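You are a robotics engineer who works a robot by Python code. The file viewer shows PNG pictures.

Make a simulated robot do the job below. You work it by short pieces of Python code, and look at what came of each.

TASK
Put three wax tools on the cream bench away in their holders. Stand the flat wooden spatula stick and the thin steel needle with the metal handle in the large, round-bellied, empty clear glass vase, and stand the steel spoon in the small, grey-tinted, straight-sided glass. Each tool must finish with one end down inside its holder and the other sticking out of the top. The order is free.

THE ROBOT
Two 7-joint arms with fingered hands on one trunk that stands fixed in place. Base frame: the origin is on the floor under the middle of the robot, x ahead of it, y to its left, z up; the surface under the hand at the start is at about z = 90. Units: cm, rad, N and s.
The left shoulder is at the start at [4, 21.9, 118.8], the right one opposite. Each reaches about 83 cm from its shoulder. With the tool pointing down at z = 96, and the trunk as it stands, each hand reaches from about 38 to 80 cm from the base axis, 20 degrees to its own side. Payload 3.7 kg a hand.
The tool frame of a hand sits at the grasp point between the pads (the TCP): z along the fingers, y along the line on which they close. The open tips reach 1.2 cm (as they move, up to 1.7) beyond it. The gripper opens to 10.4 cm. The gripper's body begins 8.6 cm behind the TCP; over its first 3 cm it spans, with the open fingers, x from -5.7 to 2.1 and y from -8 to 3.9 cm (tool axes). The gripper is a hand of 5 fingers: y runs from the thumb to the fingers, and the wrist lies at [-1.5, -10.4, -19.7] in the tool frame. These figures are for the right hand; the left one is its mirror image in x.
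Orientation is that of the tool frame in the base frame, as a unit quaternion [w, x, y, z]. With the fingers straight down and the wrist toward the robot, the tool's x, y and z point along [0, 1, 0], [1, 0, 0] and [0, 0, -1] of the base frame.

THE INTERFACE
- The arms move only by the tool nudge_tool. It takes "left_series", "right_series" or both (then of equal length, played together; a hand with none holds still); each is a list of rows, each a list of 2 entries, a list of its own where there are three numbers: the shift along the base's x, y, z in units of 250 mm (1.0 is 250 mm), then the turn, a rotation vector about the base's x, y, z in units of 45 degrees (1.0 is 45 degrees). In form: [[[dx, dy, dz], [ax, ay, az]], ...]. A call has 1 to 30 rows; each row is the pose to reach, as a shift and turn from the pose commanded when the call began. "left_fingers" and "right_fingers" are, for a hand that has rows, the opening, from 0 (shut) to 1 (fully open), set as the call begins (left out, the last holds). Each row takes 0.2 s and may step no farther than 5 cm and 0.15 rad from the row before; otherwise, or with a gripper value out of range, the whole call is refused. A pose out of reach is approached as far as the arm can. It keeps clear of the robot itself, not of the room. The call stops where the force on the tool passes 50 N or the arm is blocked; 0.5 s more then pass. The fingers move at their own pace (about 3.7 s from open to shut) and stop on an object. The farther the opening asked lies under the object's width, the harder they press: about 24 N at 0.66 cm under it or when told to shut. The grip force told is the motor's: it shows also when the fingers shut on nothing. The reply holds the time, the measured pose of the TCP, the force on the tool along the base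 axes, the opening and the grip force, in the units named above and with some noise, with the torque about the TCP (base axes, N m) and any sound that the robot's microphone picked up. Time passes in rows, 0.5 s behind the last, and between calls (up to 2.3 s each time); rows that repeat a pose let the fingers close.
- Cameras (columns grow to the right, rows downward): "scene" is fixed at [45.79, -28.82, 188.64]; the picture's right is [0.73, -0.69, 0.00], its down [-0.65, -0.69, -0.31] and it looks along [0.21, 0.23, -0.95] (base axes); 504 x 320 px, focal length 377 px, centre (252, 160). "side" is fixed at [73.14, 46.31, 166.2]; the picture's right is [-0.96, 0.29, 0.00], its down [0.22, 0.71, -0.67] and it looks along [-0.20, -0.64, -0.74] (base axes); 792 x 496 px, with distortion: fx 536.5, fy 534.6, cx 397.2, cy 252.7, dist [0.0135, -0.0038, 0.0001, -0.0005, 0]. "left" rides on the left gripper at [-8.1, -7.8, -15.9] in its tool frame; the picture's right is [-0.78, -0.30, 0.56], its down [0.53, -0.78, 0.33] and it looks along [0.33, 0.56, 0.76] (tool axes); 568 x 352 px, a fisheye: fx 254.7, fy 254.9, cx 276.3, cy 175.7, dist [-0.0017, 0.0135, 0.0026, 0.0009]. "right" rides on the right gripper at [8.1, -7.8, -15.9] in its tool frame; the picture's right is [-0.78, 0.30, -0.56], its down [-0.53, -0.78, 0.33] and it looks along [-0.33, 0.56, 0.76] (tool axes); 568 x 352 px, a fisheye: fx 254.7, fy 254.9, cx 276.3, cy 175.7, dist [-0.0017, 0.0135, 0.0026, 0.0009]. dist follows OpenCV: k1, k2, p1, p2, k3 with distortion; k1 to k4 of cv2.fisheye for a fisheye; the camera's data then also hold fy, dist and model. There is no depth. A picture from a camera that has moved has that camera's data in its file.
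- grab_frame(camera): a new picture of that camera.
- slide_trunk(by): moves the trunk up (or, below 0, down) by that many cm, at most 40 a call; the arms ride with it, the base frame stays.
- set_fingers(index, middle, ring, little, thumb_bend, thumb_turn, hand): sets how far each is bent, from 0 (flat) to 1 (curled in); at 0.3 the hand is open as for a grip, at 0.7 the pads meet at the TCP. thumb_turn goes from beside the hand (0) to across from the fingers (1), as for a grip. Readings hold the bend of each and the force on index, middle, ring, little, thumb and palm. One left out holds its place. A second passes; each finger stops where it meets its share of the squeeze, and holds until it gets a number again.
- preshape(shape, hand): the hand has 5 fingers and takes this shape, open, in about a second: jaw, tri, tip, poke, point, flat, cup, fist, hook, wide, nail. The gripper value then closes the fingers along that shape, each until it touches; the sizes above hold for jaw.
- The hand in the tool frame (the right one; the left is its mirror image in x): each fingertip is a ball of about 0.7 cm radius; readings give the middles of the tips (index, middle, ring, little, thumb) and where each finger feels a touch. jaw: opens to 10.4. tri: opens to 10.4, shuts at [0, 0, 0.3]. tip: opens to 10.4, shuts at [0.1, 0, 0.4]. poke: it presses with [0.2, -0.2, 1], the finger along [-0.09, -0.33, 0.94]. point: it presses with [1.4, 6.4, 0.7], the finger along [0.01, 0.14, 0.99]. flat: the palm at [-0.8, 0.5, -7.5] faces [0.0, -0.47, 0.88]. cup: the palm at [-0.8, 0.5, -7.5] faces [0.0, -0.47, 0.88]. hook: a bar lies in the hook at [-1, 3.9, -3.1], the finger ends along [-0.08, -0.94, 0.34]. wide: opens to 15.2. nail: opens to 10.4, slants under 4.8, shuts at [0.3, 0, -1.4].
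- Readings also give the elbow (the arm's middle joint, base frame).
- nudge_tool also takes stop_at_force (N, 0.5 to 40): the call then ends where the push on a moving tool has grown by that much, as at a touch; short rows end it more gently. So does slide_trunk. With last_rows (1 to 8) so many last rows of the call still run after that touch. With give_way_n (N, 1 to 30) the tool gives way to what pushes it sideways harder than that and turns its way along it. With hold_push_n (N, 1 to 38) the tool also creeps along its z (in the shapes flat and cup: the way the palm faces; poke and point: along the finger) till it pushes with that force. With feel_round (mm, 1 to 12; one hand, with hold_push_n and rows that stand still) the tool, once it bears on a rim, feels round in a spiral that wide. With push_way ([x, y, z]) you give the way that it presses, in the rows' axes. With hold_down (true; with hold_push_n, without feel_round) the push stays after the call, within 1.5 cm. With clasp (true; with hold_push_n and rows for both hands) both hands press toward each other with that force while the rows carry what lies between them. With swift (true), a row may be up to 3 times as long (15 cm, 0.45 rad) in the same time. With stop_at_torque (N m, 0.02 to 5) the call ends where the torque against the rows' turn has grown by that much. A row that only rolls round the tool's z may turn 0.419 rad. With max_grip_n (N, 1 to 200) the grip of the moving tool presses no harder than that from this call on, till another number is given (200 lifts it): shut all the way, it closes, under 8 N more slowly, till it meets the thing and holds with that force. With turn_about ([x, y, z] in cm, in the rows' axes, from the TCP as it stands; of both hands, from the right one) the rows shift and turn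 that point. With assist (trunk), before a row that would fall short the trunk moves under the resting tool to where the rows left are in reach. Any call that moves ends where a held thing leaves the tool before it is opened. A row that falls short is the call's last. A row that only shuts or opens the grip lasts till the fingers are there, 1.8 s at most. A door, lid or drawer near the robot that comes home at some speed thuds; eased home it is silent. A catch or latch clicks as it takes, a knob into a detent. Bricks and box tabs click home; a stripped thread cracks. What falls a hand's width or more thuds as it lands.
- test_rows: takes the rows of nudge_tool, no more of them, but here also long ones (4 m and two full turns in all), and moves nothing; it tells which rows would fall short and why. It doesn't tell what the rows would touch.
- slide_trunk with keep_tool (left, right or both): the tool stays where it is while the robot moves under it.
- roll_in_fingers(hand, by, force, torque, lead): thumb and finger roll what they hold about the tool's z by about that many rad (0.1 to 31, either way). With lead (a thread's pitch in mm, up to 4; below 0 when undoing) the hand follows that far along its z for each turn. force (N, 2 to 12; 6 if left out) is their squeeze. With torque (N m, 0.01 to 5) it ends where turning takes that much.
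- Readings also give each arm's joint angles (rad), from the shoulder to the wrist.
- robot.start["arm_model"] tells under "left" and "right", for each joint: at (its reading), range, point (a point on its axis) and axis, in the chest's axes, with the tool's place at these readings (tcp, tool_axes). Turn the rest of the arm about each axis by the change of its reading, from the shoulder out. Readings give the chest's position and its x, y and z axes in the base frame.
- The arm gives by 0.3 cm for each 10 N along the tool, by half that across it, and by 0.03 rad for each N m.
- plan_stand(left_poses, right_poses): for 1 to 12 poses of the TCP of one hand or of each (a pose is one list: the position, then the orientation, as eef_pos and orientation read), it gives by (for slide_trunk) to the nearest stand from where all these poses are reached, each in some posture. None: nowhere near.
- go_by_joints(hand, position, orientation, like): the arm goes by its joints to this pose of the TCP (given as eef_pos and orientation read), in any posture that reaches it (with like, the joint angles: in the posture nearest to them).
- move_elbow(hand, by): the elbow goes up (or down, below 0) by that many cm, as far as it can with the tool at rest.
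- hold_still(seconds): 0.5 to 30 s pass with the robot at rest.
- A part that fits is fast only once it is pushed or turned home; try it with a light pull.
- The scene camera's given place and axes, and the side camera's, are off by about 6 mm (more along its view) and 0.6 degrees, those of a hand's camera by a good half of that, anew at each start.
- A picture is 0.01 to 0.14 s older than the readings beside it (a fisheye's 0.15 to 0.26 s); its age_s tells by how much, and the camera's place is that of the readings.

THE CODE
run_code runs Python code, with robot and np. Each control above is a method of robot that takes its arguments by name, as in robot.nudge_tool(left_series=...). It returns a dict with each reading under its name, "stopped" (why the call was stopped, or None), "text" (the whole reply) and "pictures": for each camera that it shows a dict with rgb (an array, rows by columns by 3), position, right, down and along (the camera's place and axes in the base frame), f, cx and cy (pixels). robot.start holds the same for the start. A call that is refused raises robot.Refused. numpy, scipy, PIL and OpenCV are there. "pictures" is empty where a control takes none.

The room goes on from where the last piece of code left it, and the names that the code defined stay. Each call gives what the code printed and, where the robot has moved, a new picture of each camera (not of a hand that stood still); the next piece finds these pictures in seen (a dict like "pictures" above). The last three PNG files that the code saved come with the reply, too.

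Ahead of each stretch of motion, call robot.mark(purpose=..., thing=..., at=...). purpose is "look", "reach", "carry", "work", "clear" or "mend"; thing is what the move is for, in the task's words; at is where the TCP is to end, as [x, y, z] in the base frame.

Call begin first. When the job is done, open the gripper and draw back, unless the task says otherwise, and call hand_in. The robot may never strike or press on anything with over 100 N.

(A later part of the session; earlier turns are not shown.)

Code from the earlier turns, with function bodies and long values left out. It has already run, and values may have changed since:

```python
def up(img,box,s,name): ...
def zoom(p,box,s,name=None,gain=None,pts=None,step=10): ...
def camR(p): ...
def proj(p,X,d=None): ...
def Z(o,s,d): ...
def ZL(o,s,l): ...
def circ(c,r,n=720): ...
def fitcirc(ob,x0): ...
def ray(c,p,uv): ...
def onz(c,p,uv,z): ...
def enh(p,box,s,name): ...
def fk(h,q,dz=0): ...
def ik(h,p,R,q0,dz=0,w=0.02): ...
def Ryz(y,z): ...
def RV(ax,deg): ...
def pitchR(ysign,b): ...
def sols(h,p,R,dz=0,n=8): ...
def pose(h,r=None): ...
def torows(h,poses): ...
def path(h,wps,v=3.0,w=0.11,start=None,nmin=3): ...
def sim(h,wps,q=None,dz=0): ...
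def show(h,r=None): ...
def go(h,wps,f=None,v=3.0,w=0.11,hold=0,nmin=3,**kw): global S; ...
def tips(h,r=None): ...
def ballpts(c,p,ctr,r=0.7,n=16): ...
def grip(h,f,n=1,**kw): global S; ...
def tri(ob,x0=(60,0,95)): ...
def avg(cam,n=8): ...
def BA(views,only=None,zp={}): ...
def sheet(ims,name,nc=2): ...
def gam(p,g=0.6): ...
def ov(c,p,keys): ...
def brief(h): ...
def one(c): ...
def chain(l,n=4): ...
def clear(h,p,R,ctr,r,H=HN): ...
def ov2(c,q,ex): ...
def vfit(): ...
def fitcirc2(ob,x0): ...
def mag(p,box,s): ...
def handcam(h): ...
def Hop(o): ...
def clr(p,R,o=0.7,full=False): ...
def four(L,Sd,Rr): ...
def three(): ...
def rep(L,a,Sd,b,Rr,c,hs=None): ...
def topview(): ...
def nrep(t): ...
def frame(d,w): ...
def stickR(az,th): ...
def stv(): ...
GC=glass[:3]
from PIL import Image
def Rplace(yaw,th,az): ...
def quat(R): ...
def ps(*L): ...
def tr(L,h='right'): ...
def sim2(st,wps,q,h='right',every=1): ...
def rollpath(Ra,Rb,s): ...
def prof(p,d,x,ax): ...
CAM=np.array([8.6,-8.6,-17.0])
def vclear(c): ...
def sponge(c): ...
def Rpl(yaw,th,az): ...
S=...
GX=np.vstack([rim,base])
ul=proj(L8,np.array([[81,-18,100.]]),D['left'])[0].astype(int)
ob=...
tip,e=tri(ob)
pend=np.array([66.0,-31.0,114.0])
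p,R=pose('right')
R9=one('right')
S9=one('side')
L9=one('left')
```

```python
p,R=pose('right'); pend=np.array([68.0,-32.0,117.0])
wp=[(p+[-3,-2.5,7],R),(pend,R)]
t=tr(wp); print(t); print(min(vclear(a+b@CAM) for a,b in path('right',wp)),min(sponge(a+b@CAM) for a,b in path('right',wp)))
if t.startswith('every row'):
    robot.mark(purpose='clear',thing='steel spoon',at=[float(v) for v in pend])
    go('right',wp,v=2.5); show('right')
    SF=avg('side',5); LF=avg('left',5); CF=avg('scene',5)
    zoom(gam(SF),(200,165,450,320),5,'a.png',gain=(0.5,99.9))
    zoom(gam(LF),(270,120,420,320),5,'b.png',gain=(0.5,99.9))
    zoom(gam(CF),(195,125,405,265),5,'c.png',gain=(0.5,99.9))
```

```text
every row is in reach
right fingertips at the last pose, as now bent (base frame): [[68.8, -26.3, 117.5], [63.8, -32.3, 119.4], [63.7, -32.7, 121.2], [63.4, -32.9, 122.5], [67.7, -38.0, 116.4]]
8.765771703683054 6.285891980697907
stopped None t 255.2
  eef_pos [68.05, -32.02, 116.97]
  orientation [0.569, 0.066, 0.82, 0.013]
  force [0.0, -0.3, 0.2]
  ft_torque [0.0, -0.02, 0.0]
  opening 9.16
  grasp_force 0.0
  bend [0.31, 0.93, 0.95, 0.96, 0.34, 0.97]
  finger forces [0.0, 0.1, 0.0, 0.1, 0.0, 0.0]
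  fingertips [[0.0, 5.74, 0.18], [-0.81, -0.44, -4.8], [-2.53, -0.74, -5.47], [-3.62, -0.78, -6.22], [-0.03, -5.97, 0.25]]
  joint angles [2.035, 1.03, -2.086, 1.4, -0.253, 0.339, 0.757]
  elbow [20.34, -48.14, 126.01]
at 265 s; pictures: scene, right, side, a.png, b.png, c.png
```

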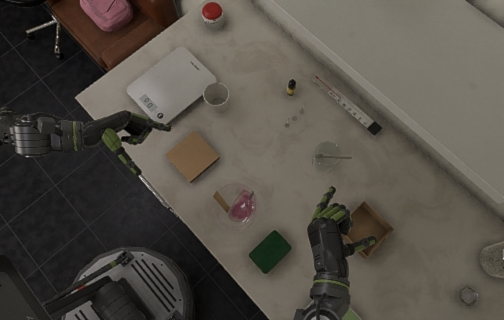

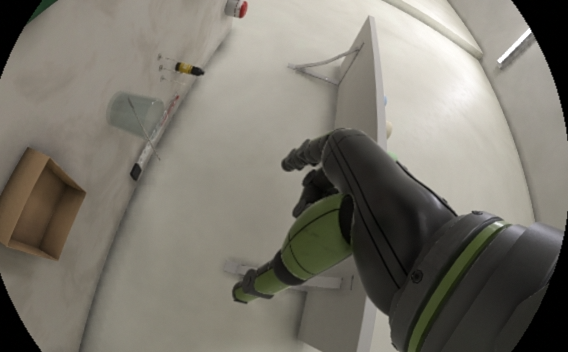

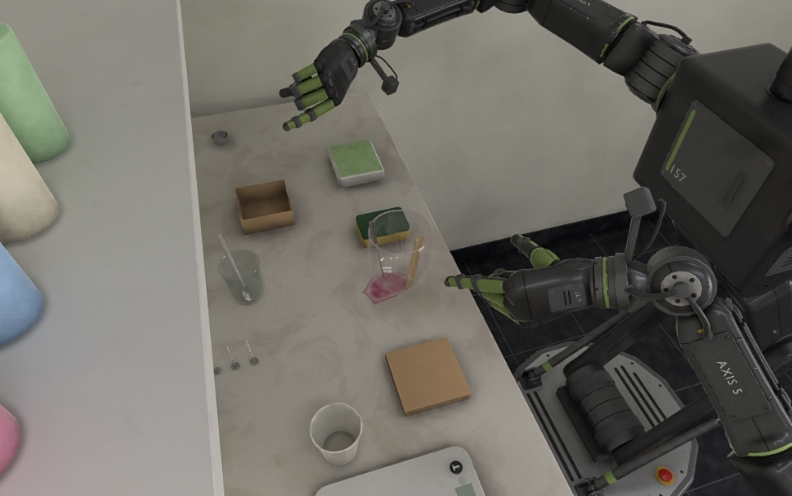

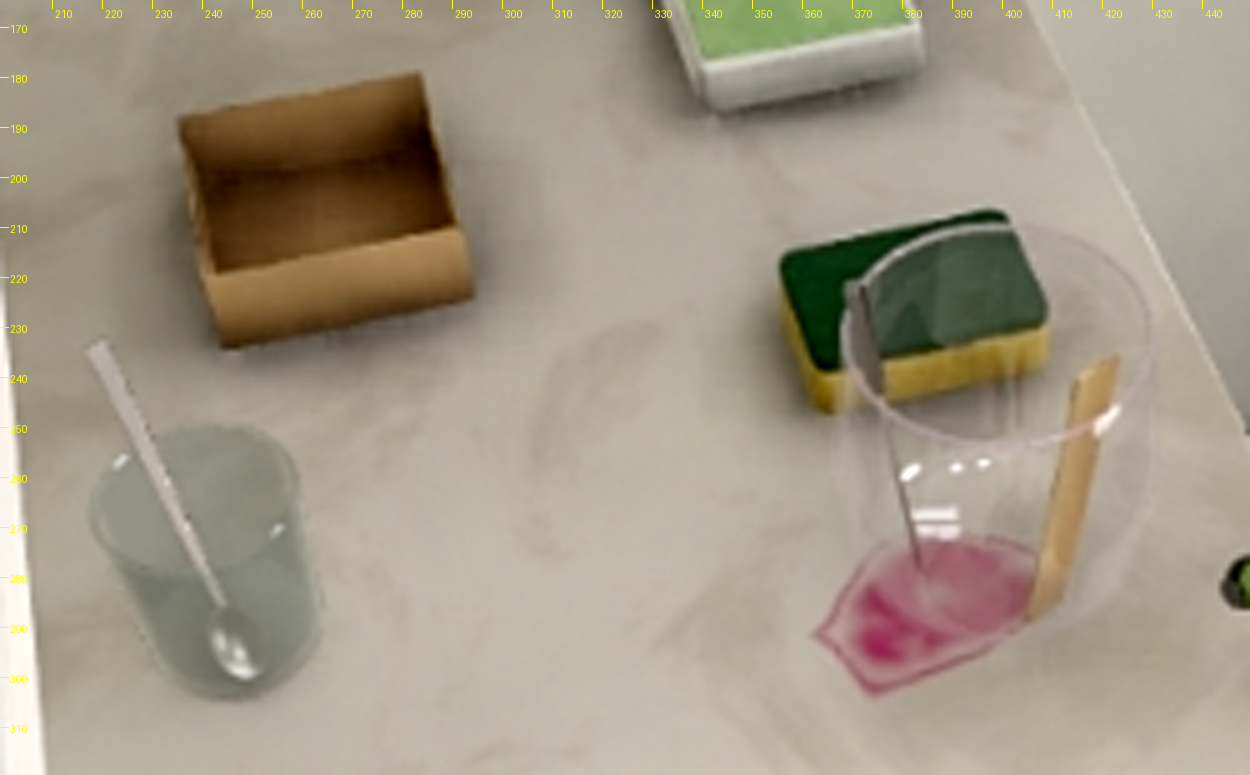

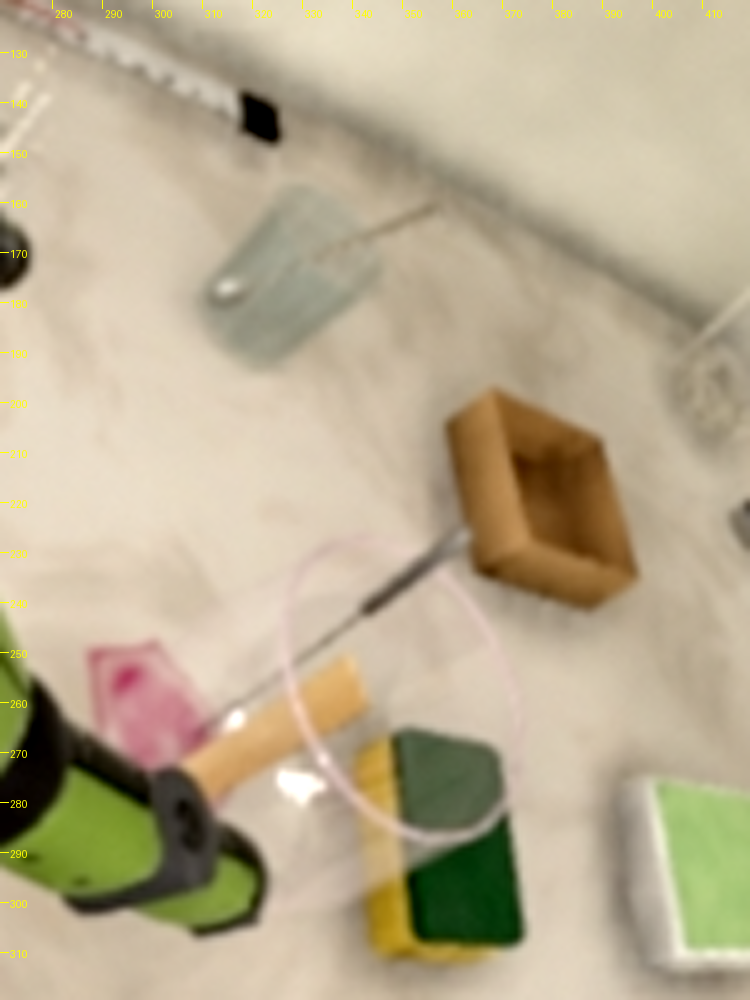

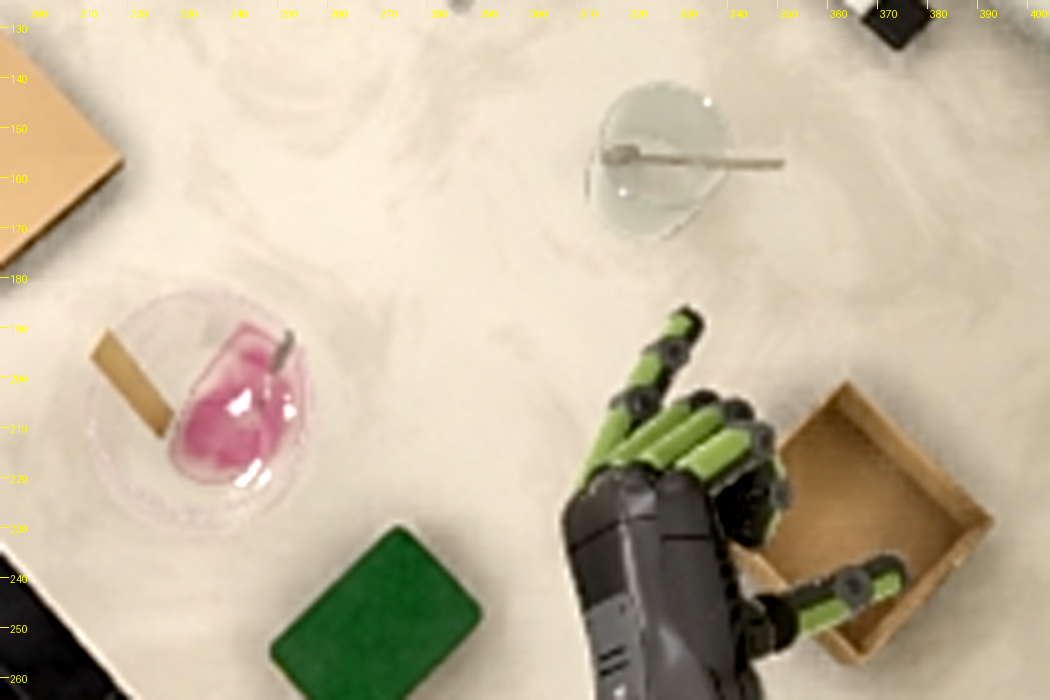

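```python
def T3(s,l,c): return tri([('side',SF,ZL((200,165),5,[s])[0]),('left',LF,ZL((270,120),5,[l])[0]),('scene',CF,ZL((195,125),5,[c])[0])])
print('spoon top',T3((96,345),(440,206),(784,163)))
print('spoon foot',T3((243,677),(210,294),(603,155)))
print('needle top',T3((855,288),(465,537),(289,335)))
print('stick top',T3((1095,368),(360,678),(100,343)))
st=robot.start['pictures']
sheet([Image.fromarray(np.asarray(st['side']['rgb']).astype(np.uint8)),Image.fromarray(np.asarray(SF['rgb']).astype(np.uint8))],'a.png',nc=1)
sheet([Image.fromarray(np.asarray(st['scene']['rgb']).astype(np.uint8)),Image.fromarray(np.asarray(CF['rgb']).astype(np.uint8))],'b.png',nc=2)
```

```text
spoon top (array([ 83.473, -23.3  , 100.604]), np.float64(0.4))
spoon foot (array([ 81.259, -15.579,  90.867]), np.float64(0.9))
needle top (array([ 59.109, -13.837, 105.195]), np.float64(0.6))
stick top (array([ 52.829,  -8.164, 105.25 ]), np.float64(0.3))
at 265 s; pictures: a.png, b.png
```

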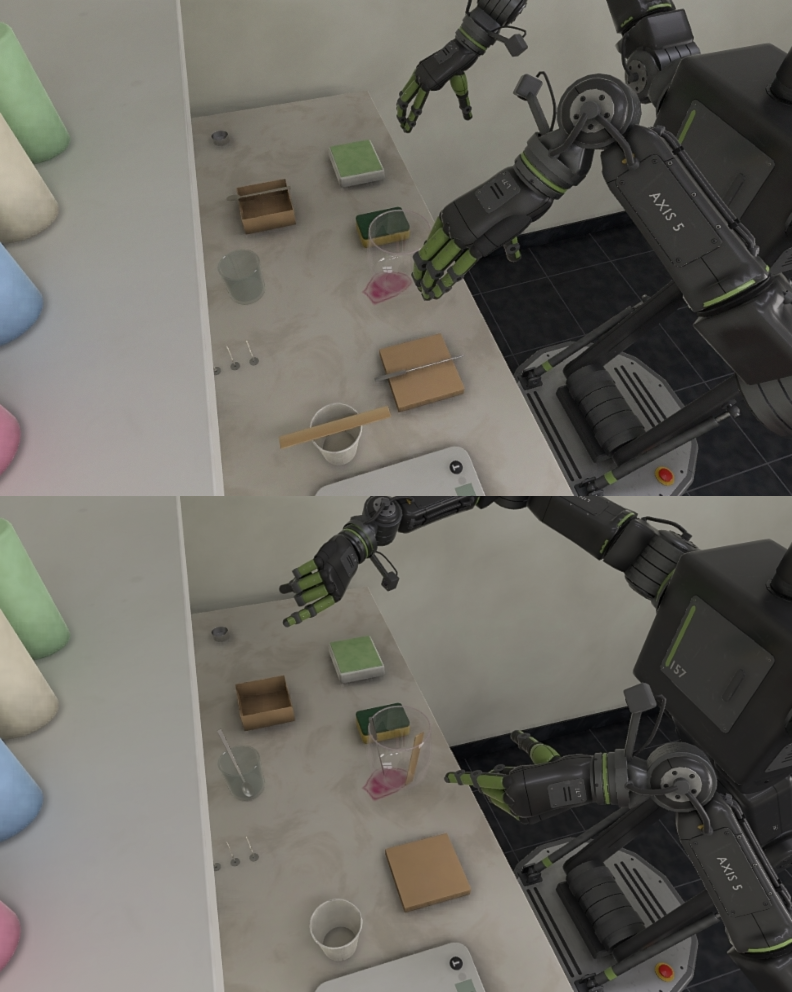

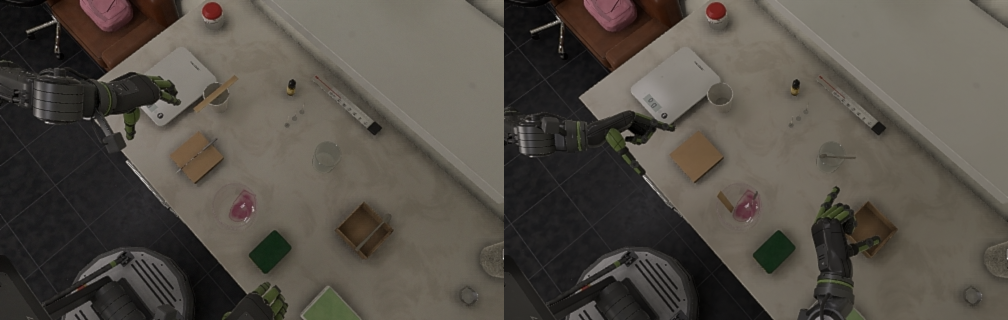

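Request:
hand_in()

```text
Handed in.
```

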